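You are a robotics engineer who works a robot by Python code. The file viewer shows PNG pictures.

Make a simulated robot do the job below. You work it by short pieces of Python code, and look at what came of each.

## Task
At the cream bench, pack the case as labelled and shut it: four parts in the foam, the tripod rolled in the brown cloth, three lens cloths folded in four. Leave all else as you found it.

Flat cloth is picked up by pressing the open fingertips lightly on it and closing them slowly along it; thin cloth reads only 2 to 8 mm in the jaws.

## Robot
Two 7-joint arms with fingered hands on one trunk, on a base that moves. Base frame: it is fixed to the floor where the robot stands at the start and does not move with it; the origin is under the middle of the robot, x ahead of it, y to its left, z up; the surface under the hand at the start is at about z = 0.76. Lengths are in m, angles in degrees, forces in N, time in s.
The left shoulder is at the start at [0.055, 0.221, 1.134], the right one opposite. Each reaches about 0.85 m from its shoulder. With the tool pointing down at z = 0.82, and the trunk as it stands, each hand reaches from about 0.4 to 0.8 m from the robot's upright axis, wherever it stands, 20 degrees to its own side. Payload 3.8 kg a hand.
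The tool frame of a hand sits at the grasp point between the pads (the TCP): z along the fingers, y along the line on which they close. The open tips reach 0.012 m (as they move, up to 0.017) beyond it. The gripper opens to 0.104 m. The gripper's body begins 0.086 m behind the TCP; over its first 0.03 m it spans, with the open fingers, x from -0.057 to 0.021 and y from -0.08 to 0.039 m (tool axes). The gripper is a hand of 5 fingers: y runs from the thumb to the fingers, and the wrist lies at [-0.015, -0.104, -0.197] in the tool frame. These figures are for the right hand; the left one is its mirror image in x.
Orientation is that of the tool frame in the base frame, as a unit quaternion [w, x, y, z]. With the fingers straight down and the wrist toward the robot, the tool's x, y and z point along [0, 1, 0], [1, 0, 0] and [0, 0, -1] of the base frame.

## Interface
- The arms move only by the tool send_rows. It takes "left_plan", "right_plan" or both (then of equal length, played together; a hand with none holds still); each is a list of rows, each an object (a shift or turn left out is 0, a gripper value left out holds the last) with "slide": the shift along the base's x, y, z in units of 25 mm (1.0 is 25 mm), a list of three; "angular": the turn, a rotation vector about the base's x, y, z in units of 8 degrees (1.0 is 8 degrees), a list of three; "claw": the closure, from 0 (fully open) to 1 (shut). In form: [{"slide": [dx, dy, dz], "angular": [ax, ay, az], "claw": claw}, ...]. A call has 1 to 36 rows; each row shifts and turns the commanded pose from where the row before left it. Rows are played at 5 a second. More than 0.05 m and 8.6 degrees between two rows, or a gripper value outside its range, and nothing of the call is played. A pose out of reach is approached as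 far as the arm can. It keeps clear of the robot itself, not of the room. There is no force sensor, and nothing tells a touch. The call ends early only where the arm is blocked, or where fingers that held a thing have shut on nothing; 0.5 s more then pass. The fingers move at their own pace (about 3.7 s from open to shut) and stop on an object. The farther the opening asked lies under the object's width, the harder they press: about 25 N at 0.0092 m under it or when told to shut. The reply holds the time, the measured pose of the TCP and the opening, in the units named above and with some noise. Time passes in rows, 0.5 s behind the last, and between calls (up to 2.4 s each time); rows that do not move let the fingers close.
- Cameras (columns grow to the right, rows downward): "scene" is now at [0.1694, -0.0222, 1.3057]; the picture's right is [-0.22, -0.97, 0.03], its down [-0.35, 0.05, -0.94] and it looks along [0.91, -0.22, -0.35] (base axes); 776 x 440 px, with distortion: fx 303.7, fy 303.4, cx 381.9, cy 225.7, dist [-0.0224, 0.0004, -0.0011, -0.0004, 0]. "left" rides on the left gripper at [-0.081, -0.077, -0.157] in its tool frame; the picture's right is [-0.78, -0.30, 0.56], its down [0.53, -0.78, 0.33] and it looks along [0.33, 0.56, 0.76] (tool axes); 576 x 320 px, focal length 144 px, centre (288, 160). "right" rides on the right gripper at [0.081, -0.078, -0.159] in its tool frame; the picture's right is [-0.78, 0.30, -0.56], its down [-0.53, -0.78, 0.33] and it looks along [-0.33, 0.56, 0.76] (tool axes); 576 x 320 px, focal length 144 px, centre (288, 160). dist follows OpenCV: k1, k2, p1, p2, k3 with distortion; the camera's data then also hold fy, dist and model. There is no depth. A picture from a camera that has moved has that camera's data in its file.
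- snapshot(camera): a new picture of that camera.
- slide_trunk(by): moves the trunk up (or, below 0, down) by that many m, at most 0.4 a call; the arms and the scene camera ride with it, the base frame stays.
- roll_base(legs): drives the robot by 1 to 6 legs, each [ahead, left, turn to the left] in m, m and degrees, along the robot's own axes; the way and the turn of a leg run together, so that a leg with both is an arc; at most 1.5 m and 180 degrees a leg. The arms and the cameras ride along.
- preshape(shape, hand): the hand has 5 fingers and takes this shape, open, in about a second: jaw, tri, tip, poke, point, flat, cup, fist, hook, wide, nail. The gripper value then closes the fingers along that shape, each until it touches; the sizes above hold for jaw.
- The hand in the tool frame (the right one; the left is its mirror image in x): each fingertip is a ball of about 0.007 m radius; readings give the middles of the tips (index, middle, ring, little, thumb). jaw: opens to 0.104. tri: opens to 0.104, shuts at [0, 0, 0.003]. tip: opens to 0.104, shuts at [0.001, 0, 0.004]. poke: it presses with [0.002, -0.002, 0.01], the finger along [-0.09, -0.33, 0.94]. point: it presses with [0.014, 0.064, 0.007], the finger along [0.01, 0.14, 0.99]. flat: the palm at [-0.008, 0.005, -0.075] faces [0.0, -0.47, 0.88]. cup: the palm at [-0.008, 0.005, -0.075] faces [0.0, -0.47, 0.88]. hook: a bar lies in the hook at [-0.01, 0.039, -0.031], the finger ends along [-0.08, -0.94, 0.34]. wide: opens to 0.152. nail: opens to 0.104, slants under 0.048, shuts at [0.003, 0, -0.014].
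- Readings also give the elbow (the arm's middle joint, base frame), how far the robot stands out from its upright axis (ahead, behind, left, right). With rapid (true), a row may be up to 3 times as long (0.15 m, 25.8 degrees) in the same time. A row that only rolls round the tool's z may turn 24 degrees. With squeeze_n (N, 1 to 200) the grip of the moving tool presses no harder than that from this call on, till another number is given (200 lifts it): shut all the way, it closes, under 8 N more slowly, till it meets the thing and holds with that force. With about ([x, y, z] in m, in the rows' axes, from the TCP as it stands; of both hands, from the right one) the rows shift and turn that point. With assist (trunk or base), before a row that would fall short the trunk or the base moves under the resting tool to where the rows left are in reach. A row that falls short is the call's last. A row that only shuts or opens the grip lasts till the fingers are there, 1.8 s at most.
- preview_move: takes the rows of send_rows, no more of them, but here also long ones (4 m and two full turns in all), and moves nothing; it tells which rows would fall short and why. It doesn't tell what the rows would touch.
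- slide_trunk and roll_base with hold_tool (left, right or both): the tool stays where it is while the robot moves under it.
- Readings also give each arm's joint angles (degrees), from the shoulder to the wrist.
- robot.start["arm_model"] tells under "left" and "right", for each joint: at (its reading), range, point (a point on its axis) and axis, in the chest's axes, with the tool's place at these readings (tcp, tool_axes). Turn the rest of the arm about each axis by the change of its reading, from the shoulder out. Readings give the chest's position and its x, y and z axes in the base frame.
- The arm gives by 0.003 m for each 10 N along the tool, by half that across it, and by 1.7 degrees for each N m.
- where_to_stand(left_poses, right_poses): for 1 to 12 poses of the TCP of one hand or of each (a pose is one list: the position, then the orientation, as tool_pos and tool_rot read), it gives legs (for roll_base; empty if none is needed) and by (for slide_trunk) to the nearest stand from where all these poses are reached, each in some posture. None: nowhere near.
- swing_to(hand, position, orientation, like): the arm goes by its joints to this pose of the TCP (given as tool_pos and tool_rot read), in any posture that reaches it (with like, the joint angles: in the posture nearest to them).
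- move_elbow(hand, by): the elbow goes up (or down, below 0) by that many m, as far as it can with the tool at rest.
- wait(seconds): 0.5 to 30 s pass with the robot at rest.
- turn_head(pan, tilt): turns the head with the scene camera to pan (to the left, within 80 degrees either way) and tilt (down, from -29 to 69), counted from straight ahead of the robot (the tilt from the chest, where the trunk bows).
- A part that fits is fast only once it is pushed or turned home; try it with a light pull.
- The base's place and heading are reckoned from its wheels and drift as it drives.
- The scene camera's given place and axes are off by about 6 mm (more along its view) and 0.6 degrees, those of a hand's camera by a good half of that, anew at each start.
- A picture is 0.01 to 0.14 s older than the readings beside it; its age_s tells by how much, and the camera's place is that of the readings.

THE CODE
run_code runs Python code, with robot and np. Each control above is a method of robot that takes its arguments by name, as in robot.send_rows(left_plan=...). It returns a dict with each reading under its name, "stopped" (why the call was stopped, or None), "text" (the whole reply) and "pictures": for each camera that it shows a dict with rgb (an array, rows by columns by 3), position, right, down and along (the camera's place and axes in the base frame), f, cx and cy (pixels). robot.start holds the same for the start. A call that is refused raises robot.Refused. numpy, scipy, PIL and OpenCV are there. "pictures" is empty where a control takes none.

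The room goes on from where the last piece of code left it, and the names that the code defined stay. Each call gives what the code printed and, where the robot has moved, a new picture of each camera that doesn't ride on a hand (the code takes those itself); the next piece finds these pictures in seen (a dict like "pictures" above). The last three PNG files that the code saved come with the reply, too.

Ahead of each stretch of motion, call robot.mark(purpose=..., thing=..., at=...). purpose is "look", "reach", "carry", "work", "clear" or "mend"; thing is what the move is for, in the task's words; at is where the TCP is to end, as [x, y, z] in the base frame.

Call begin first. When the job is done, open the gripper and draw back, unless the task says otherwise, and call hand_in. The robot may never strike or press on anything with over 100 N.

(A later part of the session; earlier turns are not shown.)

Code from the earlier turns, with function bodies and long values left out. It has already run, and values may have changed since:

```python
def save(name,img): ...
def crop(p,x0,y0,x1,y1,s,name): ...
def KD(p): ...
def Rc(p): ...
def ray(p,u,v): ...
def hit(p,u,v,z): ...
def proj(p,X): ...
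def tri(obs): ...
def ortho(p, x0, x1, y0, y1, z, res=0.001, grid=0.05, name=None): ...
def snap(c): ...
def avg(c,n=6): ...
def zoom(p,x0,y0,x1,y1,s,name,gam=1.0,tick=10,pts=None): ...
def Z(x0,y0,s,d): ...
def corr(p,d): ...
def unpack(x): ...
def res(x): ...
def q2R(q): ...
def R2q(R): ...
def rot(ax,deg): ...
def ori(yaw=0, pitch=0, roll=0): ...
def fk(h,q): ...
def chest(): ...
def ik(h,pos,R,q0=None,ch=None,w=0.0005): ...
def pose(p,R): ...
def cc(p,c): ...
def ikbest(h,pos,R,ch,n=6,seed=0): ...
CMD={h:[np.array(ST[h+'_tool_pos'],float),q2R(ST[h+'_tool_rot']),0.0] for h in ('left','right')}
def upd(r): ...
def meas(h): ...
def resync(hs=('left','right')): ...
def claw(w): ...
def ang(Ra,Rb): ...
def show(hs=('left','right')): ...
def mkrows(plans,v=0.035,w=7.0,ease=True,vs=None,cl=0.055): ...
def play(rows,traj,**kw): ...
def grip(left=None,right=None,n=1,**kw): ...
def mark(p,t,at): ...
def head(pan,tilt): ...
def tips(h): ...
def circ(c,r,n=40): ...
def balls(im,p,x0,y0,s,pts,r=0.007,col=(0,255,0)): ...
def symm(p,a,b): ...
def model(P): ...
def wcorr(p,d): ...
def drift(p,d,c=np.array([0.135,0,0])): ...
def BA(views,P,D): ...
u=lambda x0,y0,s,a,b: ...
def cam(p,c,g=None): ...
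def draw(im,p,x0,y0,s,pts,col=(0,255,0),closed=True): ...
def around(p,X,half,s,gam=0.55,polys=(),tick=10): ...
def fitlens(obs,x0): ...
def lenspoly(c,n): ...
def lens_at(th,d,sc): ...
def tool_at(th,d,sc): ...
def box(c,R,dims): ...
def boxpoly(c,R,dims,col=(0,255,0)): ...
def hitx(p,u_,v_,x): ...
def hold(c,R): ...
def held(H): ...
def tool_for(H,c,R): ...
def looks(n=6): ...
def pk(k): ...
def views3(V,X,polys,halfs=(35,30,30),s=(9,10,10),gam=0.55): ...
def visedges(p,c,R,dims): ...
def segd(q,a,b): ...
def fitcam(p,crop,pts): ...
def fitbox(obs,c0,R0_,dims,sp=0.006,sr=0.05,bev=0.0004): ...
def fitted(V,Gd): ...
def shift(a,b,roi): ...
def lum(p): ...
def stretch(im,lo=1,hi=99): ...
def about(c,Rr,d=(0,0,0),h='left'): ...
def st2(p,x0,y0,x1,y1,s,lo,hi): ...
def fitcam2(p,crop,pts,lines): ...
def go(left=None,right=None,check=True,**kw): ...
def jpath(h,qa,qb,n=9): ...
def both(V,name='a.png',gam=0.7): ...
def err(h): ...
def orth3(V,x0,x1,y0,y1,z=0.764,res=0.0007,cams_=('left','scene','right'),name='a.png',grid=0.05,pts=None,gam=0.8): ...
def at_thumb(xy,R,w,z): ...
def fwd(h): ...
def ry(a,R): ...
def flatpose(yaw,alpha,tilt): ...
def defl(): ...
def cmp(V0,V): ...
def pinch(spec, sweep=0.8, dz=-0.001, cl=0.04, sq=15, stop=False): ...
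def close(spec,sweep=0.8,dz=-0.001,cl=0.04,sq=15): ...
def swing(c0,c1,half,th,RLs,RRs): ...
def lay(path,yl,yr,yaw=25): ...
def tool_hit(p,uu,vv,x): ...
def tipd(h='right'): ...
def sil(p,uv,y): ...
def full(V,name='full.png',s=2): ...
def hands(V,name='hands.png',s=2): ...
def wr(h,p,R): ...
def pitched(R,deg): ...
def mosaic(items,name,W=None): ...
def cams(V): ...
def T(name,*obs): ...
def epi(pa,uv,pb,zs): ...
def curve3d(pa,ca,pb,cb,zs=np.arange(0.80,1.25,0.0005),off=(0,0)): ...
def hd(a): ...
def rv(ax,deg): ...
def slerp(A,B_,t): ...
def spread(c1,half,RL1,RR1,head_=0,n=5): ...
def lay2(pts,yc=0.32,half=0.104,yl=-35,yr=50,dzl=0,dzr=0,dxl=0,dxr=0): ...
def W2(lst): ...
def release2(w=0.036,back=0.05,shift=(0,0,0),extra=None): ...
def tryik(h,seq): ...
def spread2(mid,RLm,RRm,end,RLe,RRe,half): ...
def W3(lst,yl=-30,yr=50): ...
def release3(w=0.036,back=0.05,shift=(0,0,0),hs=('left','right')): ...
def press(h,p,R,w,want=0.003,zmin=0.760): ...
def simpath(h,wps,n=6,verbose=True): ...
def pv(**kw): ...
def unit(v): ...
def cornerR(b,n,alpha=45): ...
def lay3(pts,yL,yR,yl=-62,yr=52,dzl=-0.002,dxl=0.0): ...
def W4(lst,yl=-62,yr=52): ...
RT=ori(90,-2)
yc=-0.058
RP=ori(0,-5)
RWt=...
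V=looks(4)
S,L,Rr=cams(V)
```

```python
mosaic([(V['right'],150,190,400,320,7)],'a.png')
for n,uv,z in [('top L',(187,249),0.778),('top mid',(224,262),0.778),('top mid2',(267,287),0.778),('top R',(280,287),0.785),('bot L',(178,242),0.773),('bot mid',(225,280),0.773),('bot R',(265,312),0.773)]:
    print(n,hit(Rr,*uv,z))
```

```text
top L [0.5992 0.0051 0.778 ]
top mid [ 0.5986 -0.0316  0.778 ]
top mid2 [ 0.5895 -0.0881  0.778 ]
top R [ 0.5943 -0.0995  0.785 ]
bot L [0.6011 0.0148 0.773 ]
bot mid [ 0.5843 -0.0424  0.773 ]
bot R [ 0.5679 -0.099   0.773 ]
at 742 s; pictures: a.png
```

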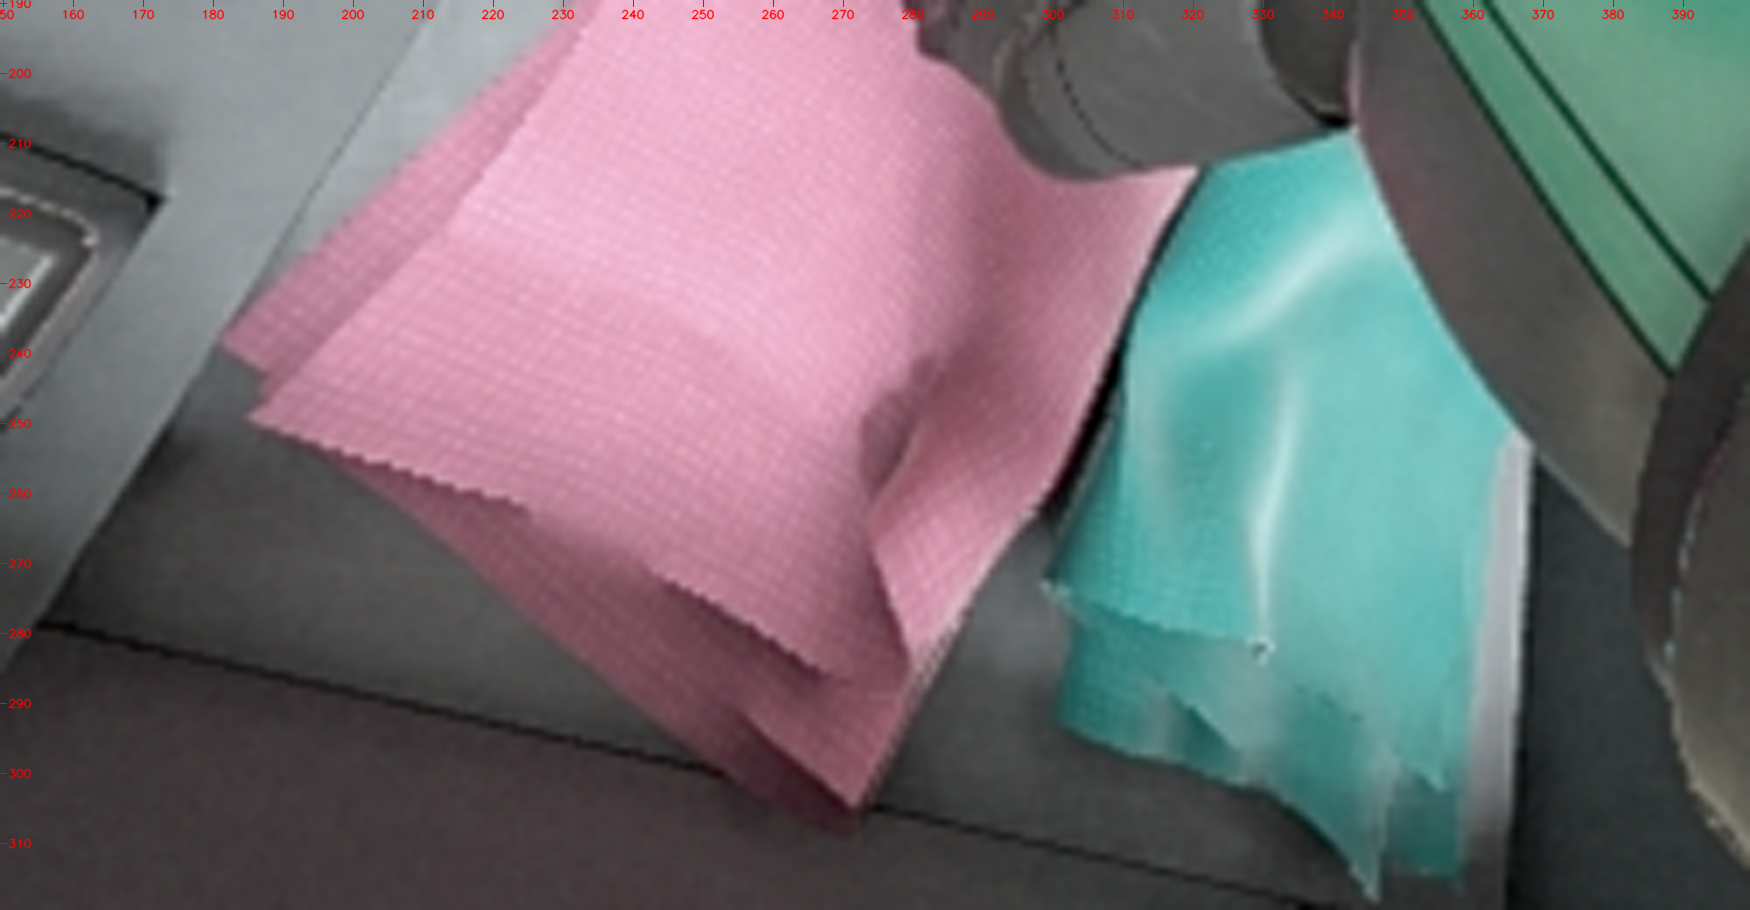

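```python
RP2=ori(6,-4)
mark('carry','pink lens cloth',[0.702,yc-0.001,0.784])
go(right=[([0.702,yc-0.001,0.784],RP2,1)],v=0.005,w=3)
mark('clear','pink lens cloth',[0.68,yc,0.90])
go(right=[([0.701,yc-0.001,0.786],RP2,claw(0.022)),([0.698,yc-0.001,0.812],RP2,claw(0.034)),([0.685,yc,0.86],ori(6,0),claw(0.038)),([0.64,yc+0.03,0.93],ori(15,10),claw(0.04))],v=0.012,cl=0.06)
V=looks(4); S,L,Rr=cams(V)
show(['right'])
mosaic([(V['scene'],490,100,680,220,6),(V['right'],190,130,350,300,5)],'a.png')
```

```text
t 747.7 stopped None
right [ 0.6398 -0.028   0.9311] err [-0.2  0.   1.1] ang 0.1 open 0.0402 q [41.8, 47.2, -22.9, 111.1, 45.3, -72.1, 18.8] elb [0.251, -0.2292, 0.974]
at 748 s; pictures: scene, a.png
```

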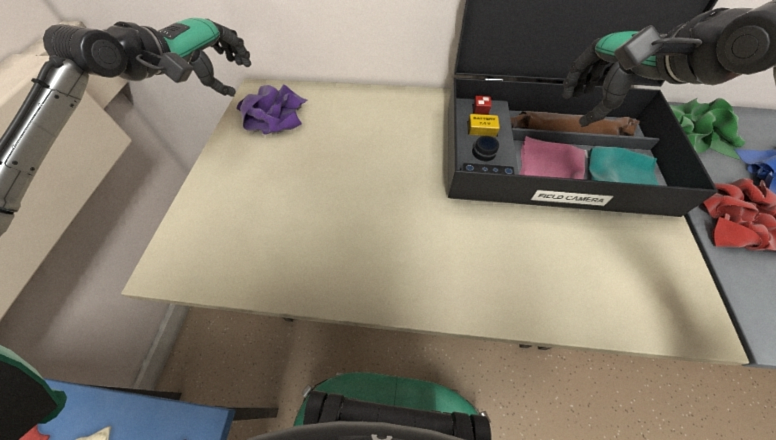

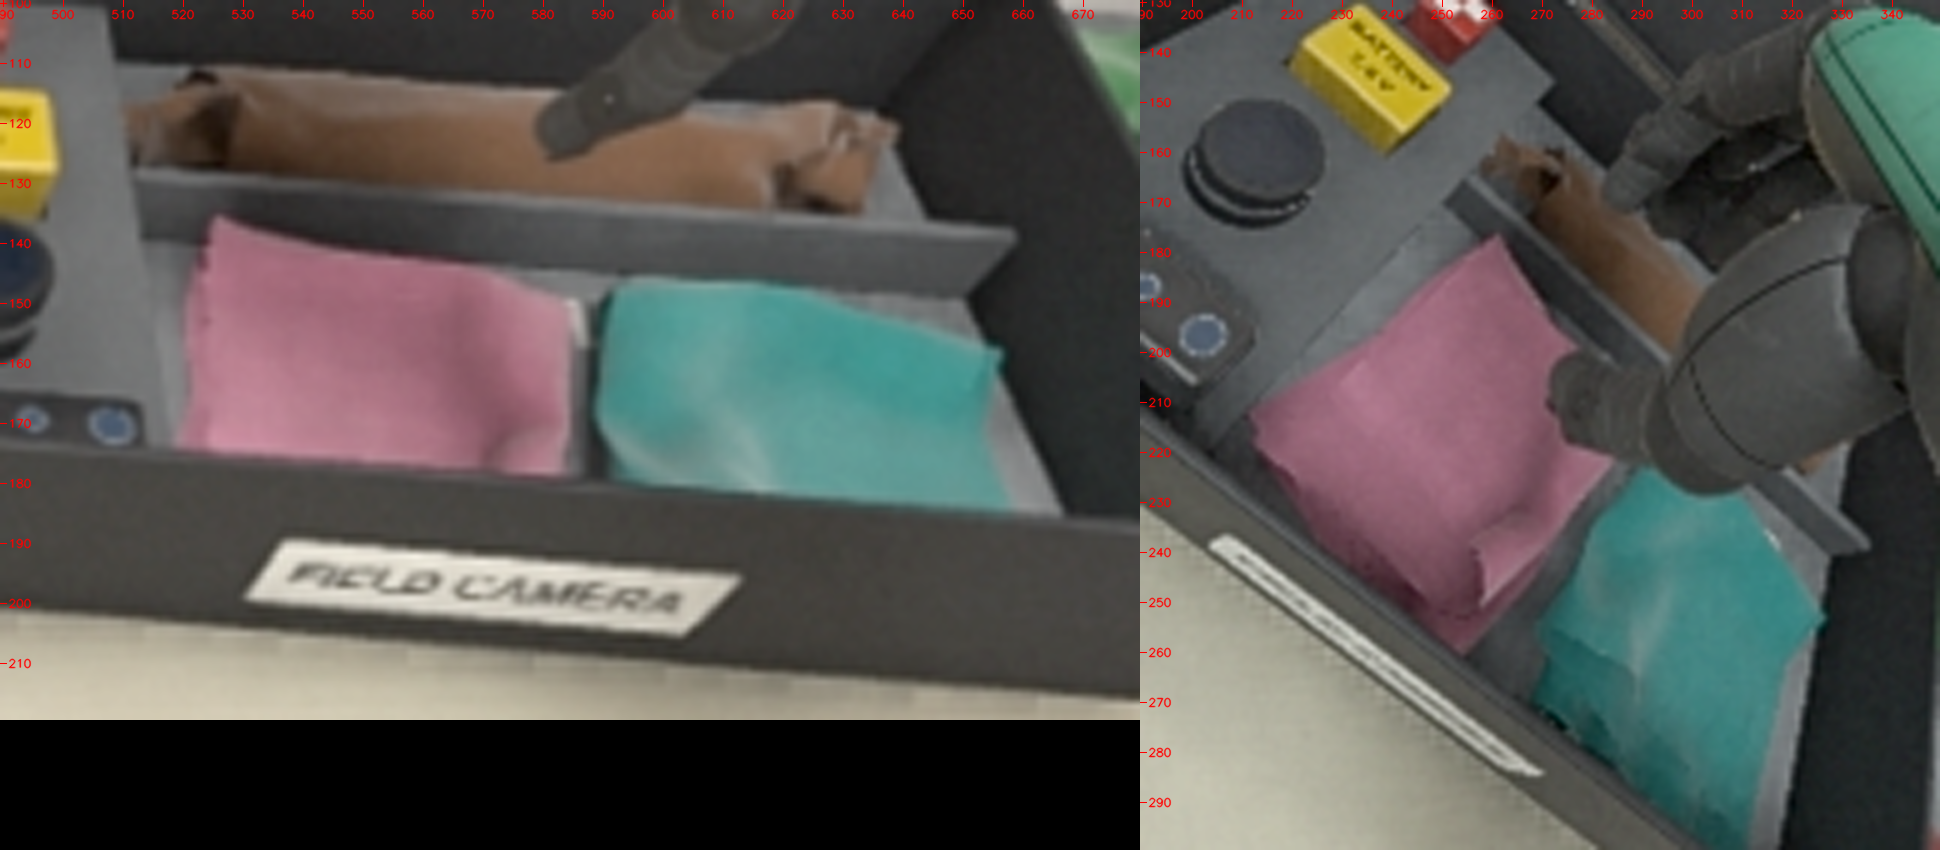

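```python
V=looks(8); S,L,Rr=cams(V)
print(proj(L,np.array([0.78,0.57,0.78])))
mosaic([(V['scene'],228,75,318,145,11),(V['left'],280,165,400,285,8)],'a.png')
```

```text
[[308.119 200.503]]
at 748 s; pictures: a.png
```

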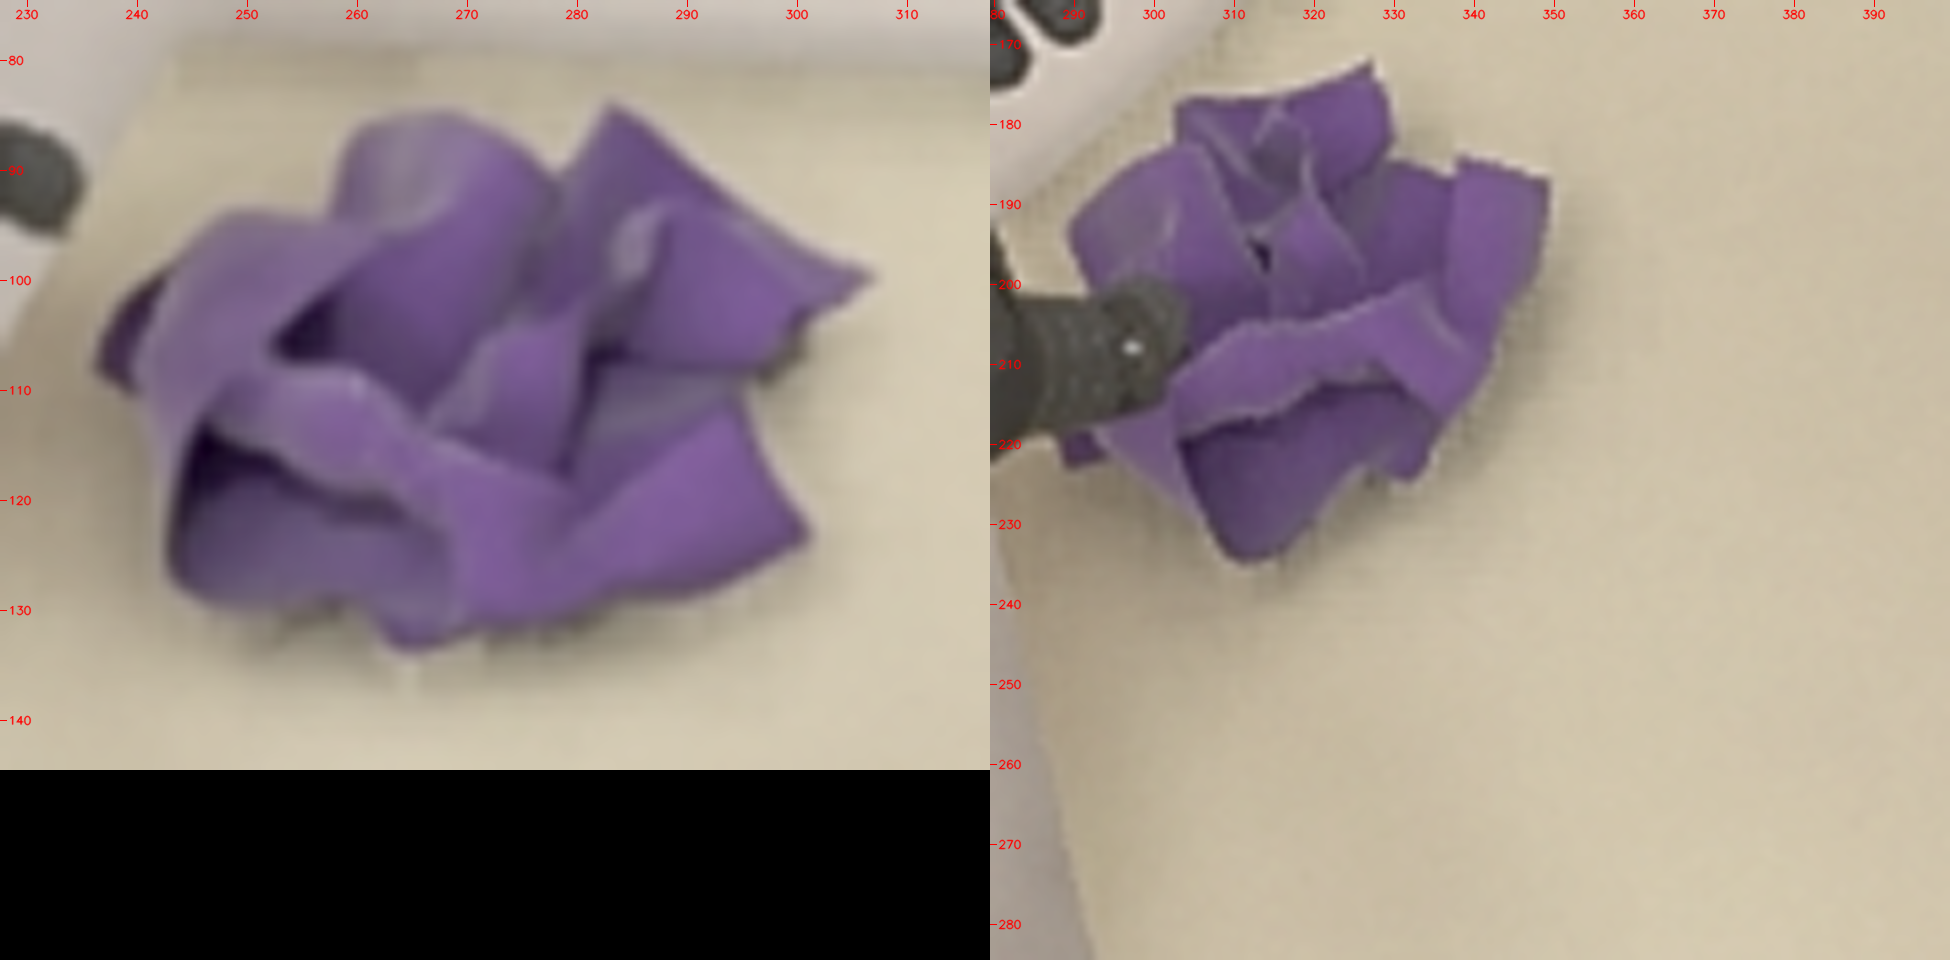

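```python
A1=T('A1',(S,293,111),(L,338,184.3))
A2=T('A2',(S,300.5,123.5),(L,349.3,187))
A3=T('A3',(S,279,123),(L,336.5,203))
A4=T('A4',(S,290,129),(L,347,200))
B1=T('B1',(S,306.5,100.5),(L,327.3,172.3))
B2=T('B2',(S,282.7,84.5),(L,302.7,177.3))
C1=T('C1',(S,287,93.5),(L,315.5,178))
D1=T('D1',(S,279.5,102.5),(L,319,187))
E1=T('E1',(S,278.5,119),(L,334,199.5))
F1=T('F1',(S,258,108.5),(L,313,205))
G1=T('G1',(S,265,134),(L,332,224.5))
hands(V)
print(np.linalg.norm(A1-A2),np.linalg.norm(B1-B2))
```

```text
A1 [0.7449 0.4906 0.7956] [[0.0, -0.0], [0.0, 0.0]]
A2 [0.7388 0.477  0.7704] [[0.4, -1.2], [0.6, 1.3]]
A3 [0.7203 0.5191 0.7818] [[0.3, -0.6], [0.2, 0.7]]
A4 [0.7232 0.4992 0.7645] [[0.3, -0.7], [0.3, 0.9]]
B1 [0.8263 0.4883 0.7659] [[0.1, -1.0], [0.5, 0.7]]
B2 [0.8479 0.5486 0.791 ] [[0.0, -1.0], [0.5, 0.7]]
C1 [0.8007 0.5203 0.7999] [[0.1, -0.6], [0.3, 0.5]]
D1 [0.766  0.5265 0.8016] [[0.2, -0.9], [0.4, 0.8]]
E1 [0.7229 0.5181 0.791 ] [[0.3, -0.7], [0.3, 0.8]]
F1 [0.7224 0.5559 0.8165] [[0.4, -0.9], [0.3, 1.0]]
G1 [0.7056 0.5553 0.7589] [[0.2, -0.3], [0.1, 0.5]]
0.029238056877129992 0.06880047633870646
at 748 s; pictures: hands.png
```

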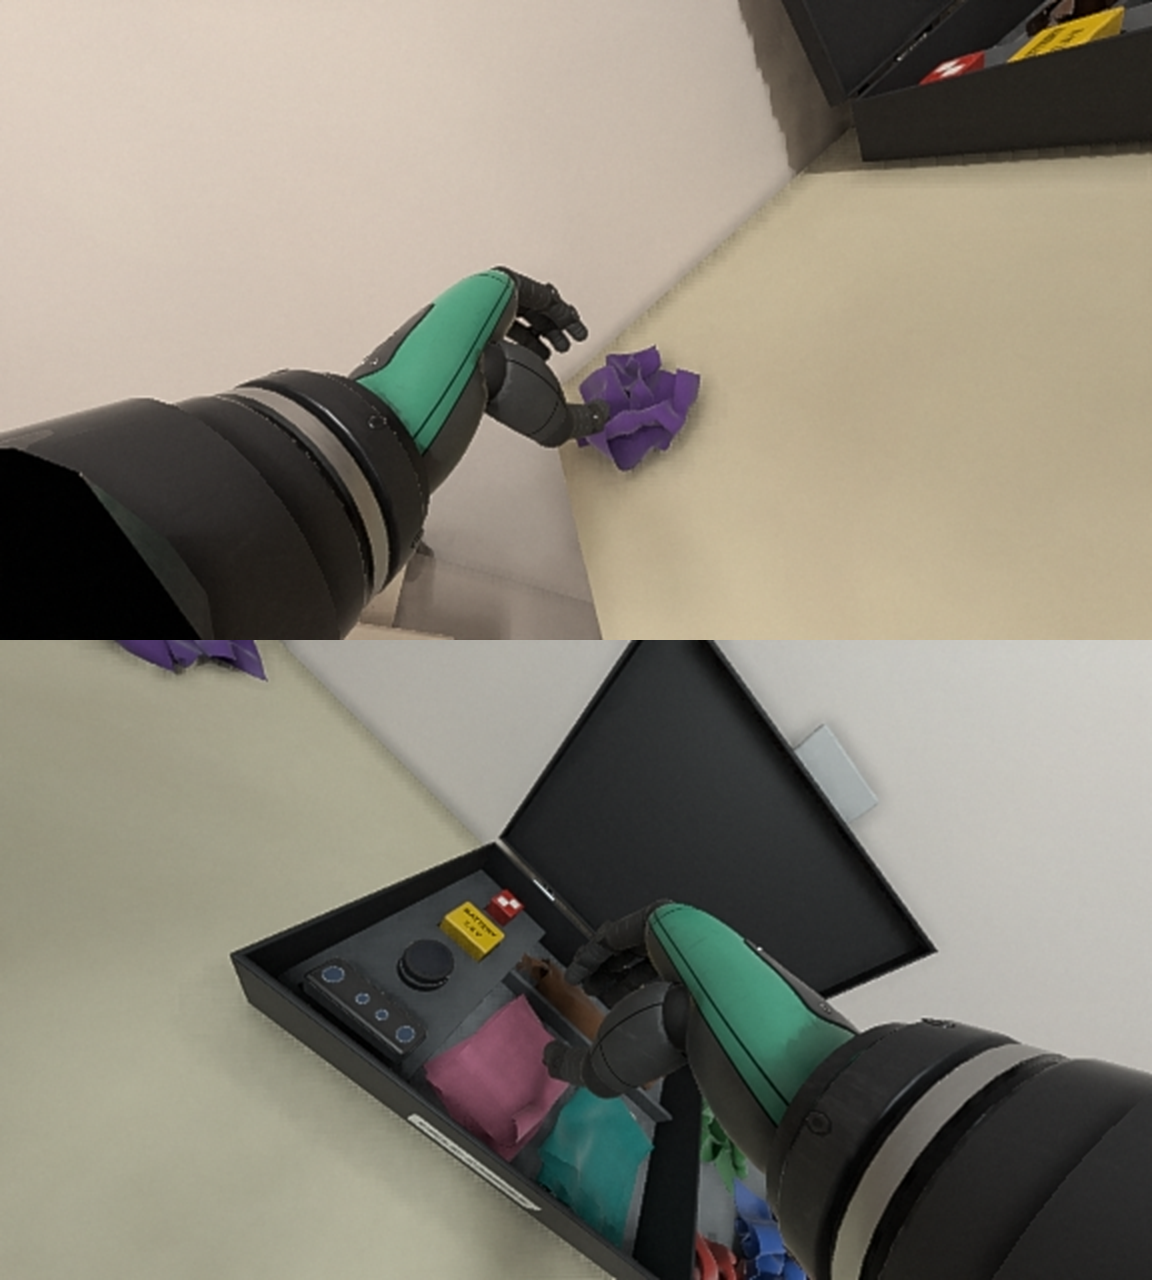

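```python
RG1=ori(38,3); wG=0.032
Gg=np.array([0.740,0.497,0.783])
LW=[(np.array([0.715,0.515,0.885]),ori(12,14),claw(wG)),(Gg+[0,0,0.045],RG1,claw(wG))]
RWt=[([0.60,0.04,0.96],ori(28,30),claw(0.038)),([0.57,0.11,0.99],ori(42,50),claw(0.038))]
print(pv(left=LW+[(Gg,RG1,claw(wG))],right=RWt+[RWt[-1]]))
simpath('left',[(np.array(a_),b_2) for a_,b_2,c_ in LW]+[(Gg,RG1)]); simpath('right',[(np.array(a_),b_2) for a_,b_2,c_ in RWt])
```

```text
every row is in reach
left 
[0.715 0.515 0.885] [ 41.  35. -19.  94.  18. -69.  31.] 0.0 elb [0.27 0.58 0.94]
[0.74  0.497 0.828] [ 53.  20. -25.  71.   1. -81.  51.] 0.0 elb [0.33 0.51 0.95]
[0.74  0.497 0.783] [ 51.  19. -26.  67.  -0. -75.  54.] 0.0 elb [0.32 0.5  0.94]
[0.6  0.04 0.96] [ 24.  50. -15. 127.  44. -49.  16.] 0.0 elb [ 0.19 -0.24  0.96]
[0.57 0.11 0.99] [ 17.  52. -18. 130.  52. -21.   3.] 0.0 elb [ 0.17 -0.25  0.95]
at 748 s; pictures: scene
```

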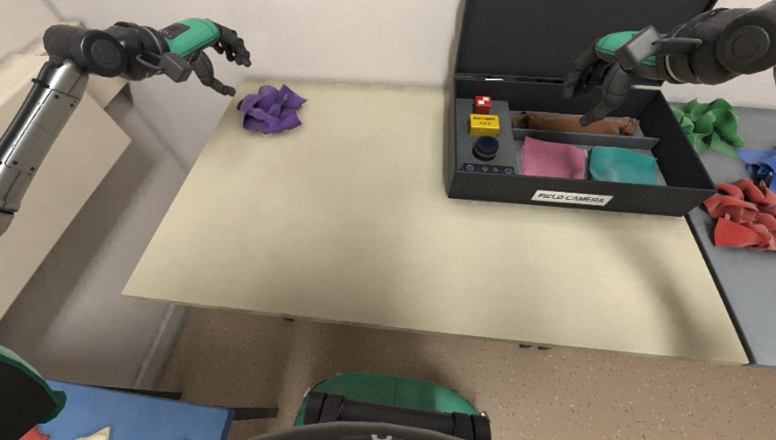

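```python
mark('reach','purple lens cloth',Gg)
go(left=LW,right=RWt,v=0.02)
V=looks(5); S,L,Rr=cams(V)
show()
tp=tips('left'); print(tp)
for k in (0,1,2,4):
    q=tp[k].copy(); q[2]-=0.045; print(k,'low',proj(S,q),proj(L,q))
for n,p in (('A1',A1),('A2',A2),('A3',A3),('D1',D1)): print(n,proj(L,p),proj(Rr,p))
mosaic([(V['scene'],240,70,330,145,10),(V['left'],265,150,355,240,10)],'a.png')
```

```text
t 750.6 stopped None
left [0.7391 0.497  0.8281] err [-0.9 -0.   0.1] ang 0.3 open 0.0324 q [52.7, 20.5, -25.0, 71.8, 1.0, -81.4, 51.7] elb [0.325, 0.511, 0.9511]
right [0.5704 0.1098 0.9916] err [ 0.4 -0.2  1.6] ang 0.1 open 0.0382 q [16.9, 51.2, -17.3, 129.8, 52.6, -21.9, 2.6] elb [0.17, -0.2441, 0.9489]
[[0.7613 0.5067 0.8263]
 [0.7503 0.5201 0.8265]
 [0.74   0.5332 0.8294]
 [0.7323 0.5461 0.8427]
 [0.7204 0.4821 0.823 ]]
0 low [[289.9451 111.0575]] [[306.4132 178.2138]]
1 low [[282.9072 113.6993]] [[298.2161 183.2309]]
2 low [[275.6118 115.2475]] [[289.7435 187.351 ]]
4 low [[295.6047 124.9407]] [[314.6735 206.6326]]
A1 [[308.3001 187.2953]] [[192.0583 162.0323]]
A2 [[322.3597 196.3003]] [[188.353  169.8182]]
A3 [[293.9974 200.639 ]] [[179.123  159.4162]]
D1 [[291.2704 170.5783]] [[193.6881 156.2226]]
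at 751 s; pictures: scene, a.png
```

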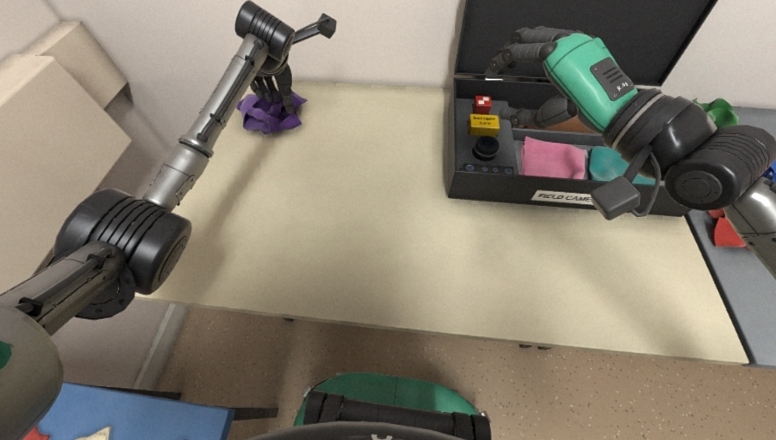

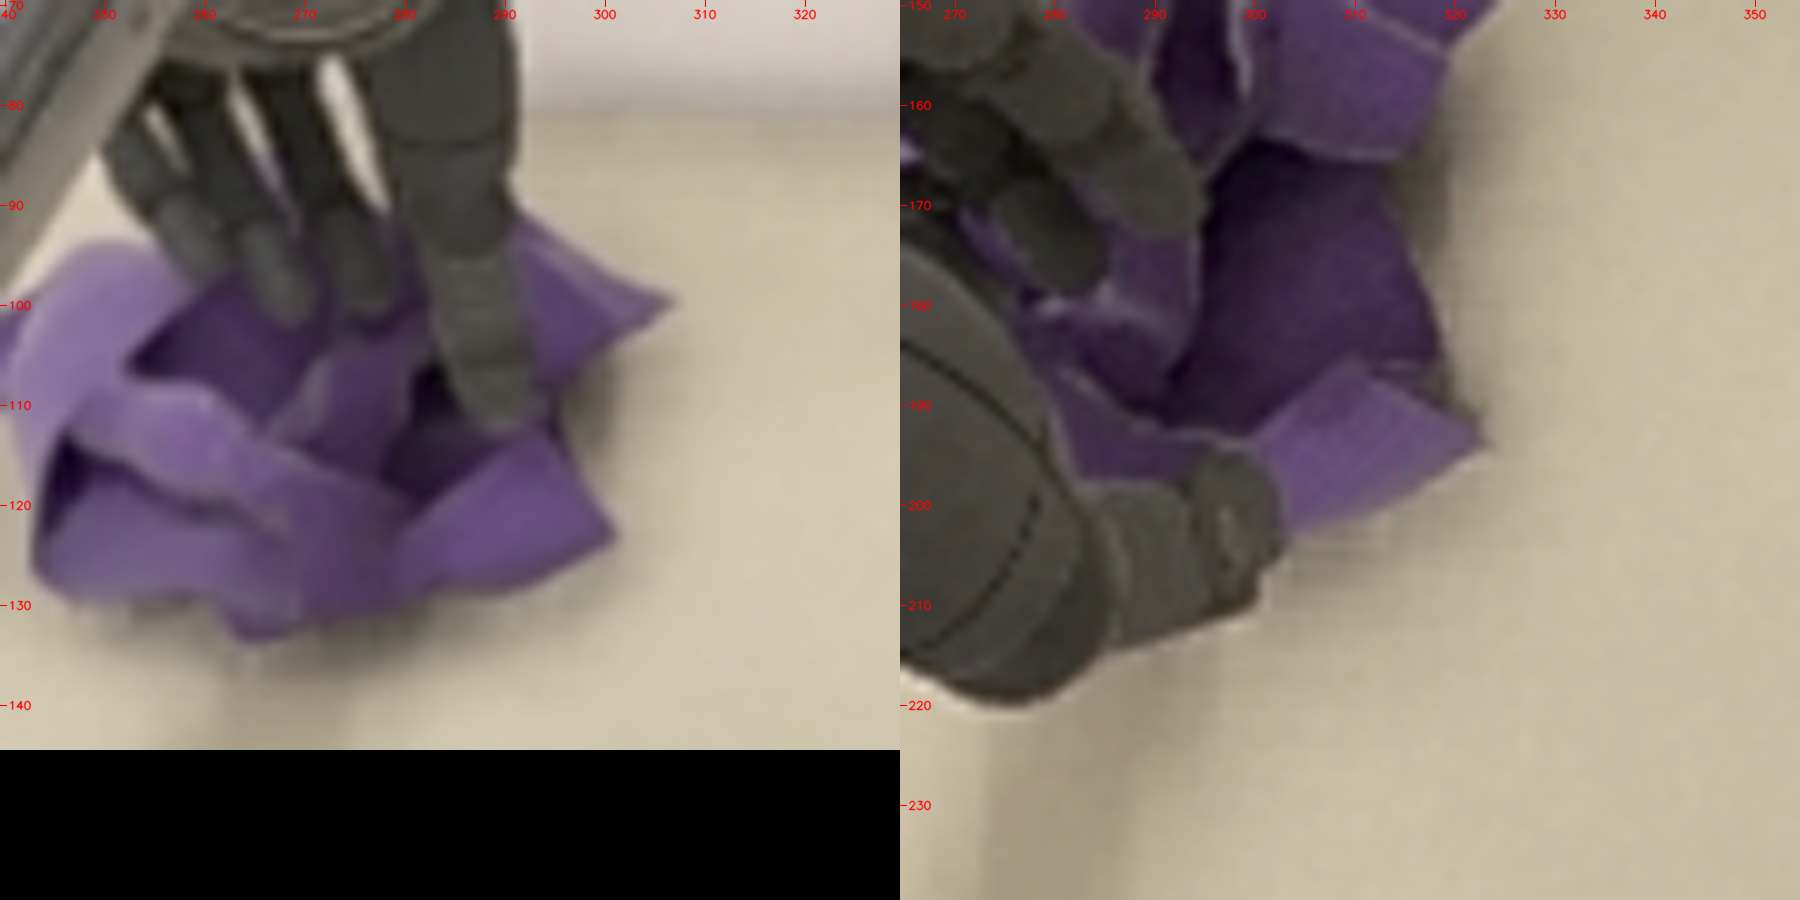

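```python
A1n=T('A1',(S,293,111),(L,310,184.7)); A2n=T('A2',(S,300.5,123.5),(L,323.5,194))
Gg=Gg+np.r_[(A1n-A1)[:2],0]*0.8+np.array([0,0,-0.002]); print(Gg)
mark('reach','purple lens cloth',Gg)
go(left=[(Gg,RG1,claw(wG)),(Gg,RG1,1)],v=0.01,cl=0.07,squeeze_n=15)
grip(left=1)
V=looks(2); S,L,Rr=cams(V)
show(['left'])
mosaic([(V['scene'],240,70,330,145,10),(V['left'],255,140,345,230,10)],'a.png')
```

```text
A1 [0.75   0.4925 0.7909] [[0.4, 0.2], [-0.5, -0.1]]
A2 [0.7436 0.4805 0.7624] [[0.4, 0.1], [-0.5, -0.1]]
[0.7441 0.4985 0.781 ]
t 754.4 stopped None
left [0.7436 0.4989 0.7813] err [-0.5  0.4  0.3] ang 0.3 open 0.0059 q [51.2, 19.0, -25.8, 65.6, -0.8, -74.5, 53.6] elb [0.3209, 0.5029, 0.9429]
at 754 s; pictures: scene, a.png
```

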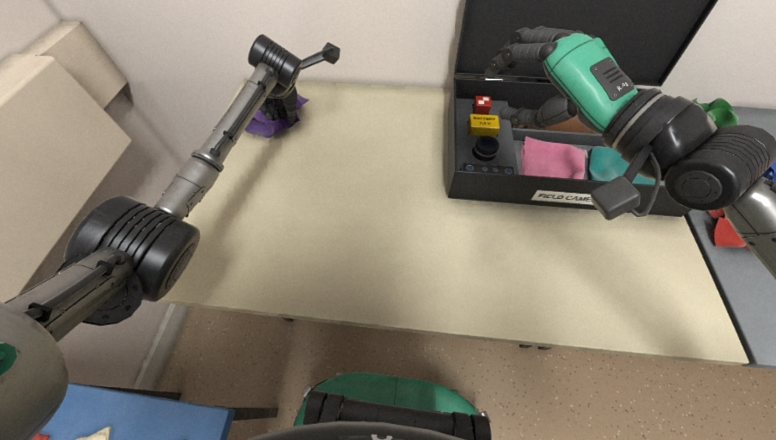

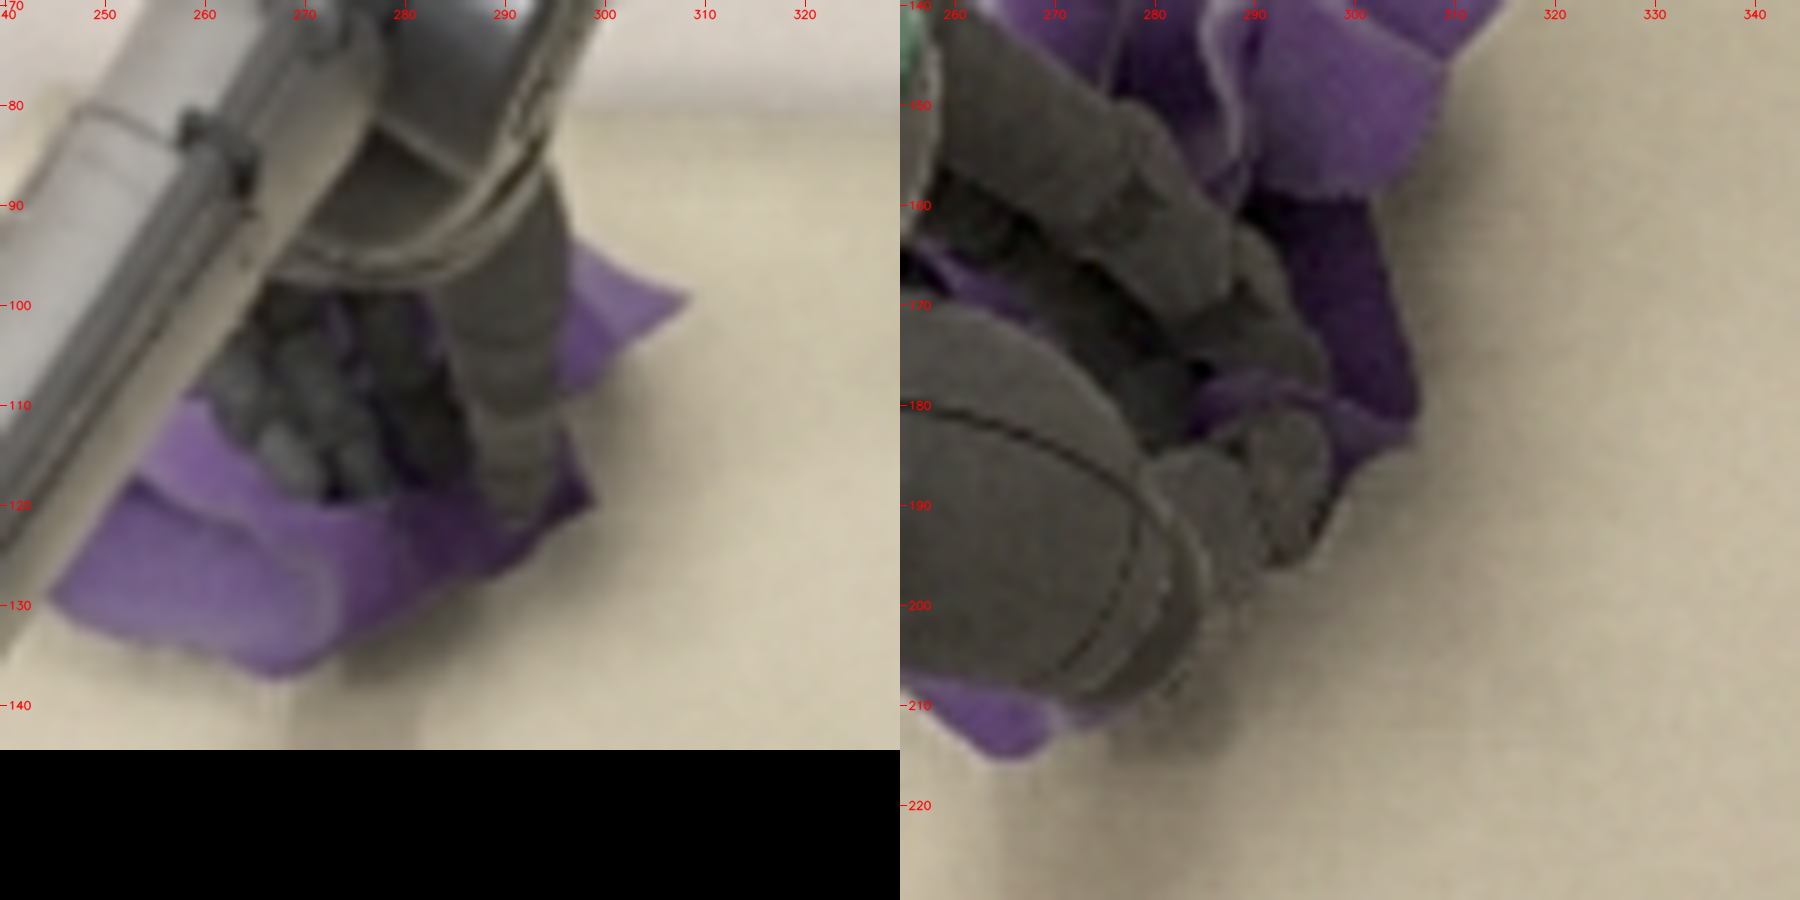

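```python
mark('carry','purple lens cloth',[0.59,0.335,1.30])
LW=[([0.742,0.50,0.82],RG1,1),([0.72,0.49,0.95],ori(25,15),1),([0.65,0.41,1.15],ori(0,36),1),([0.59,0.335,1.30],ori(-18,50),1)]
go(left=LW,v=0.025)
head(8,38)
robot.wait(seconds=1.0)
V=looks(4); S,L,Rr=cams(V)
show()
hands(V)
```

```text
t 761.0 stopped None
left [0.589  0.3349 1.2999] err [-1.  -0.1 -0.1] ang 0.2 open 0.0016 q [73.5, 27.7, -13.5, 123.6, 35.9, -85.8, 24.4] elb [0.3622, 0.55, 1.047]
right [0.5705 0.1098 0.9916] err [ 0.5 -0.2  1.6] ang 0.1 open 0.0382 q [16.9, 51.2, -17.4, 129.8, 52.6, -21.8, 2.6] elb [0.17, -0.244, 0.9501]
at 762 s; pictures: scene, hands.png
```

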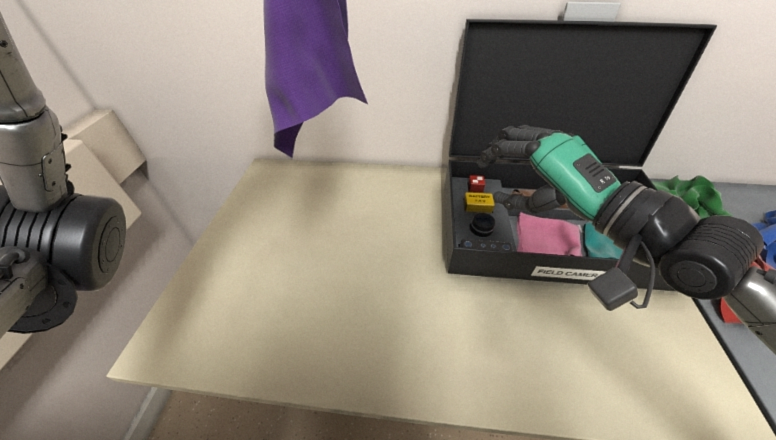

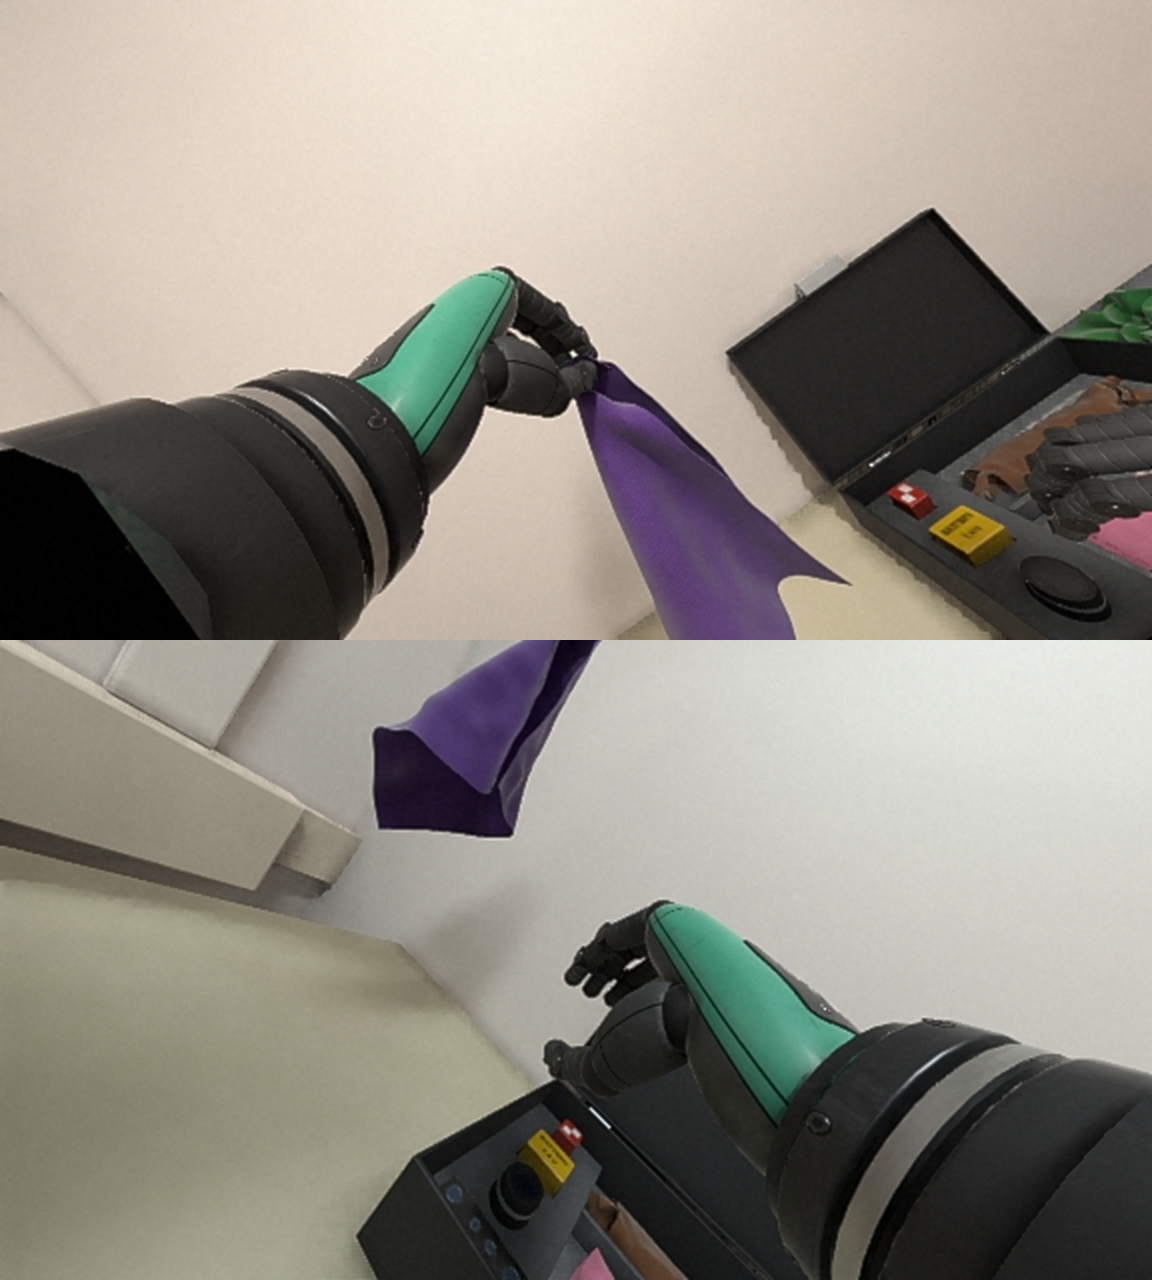

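```python
V=looks(6); S,L,Rr=cams(V)
mosaic([(V['scene'],255,0,385,170,5),(V['right'],175,0,305,110,9)],'a.png')
mosaic([(V['left'],270,160,450,320,7)],'b.png')
```

```text
at 764 s; pictures: a.png, b.png
```

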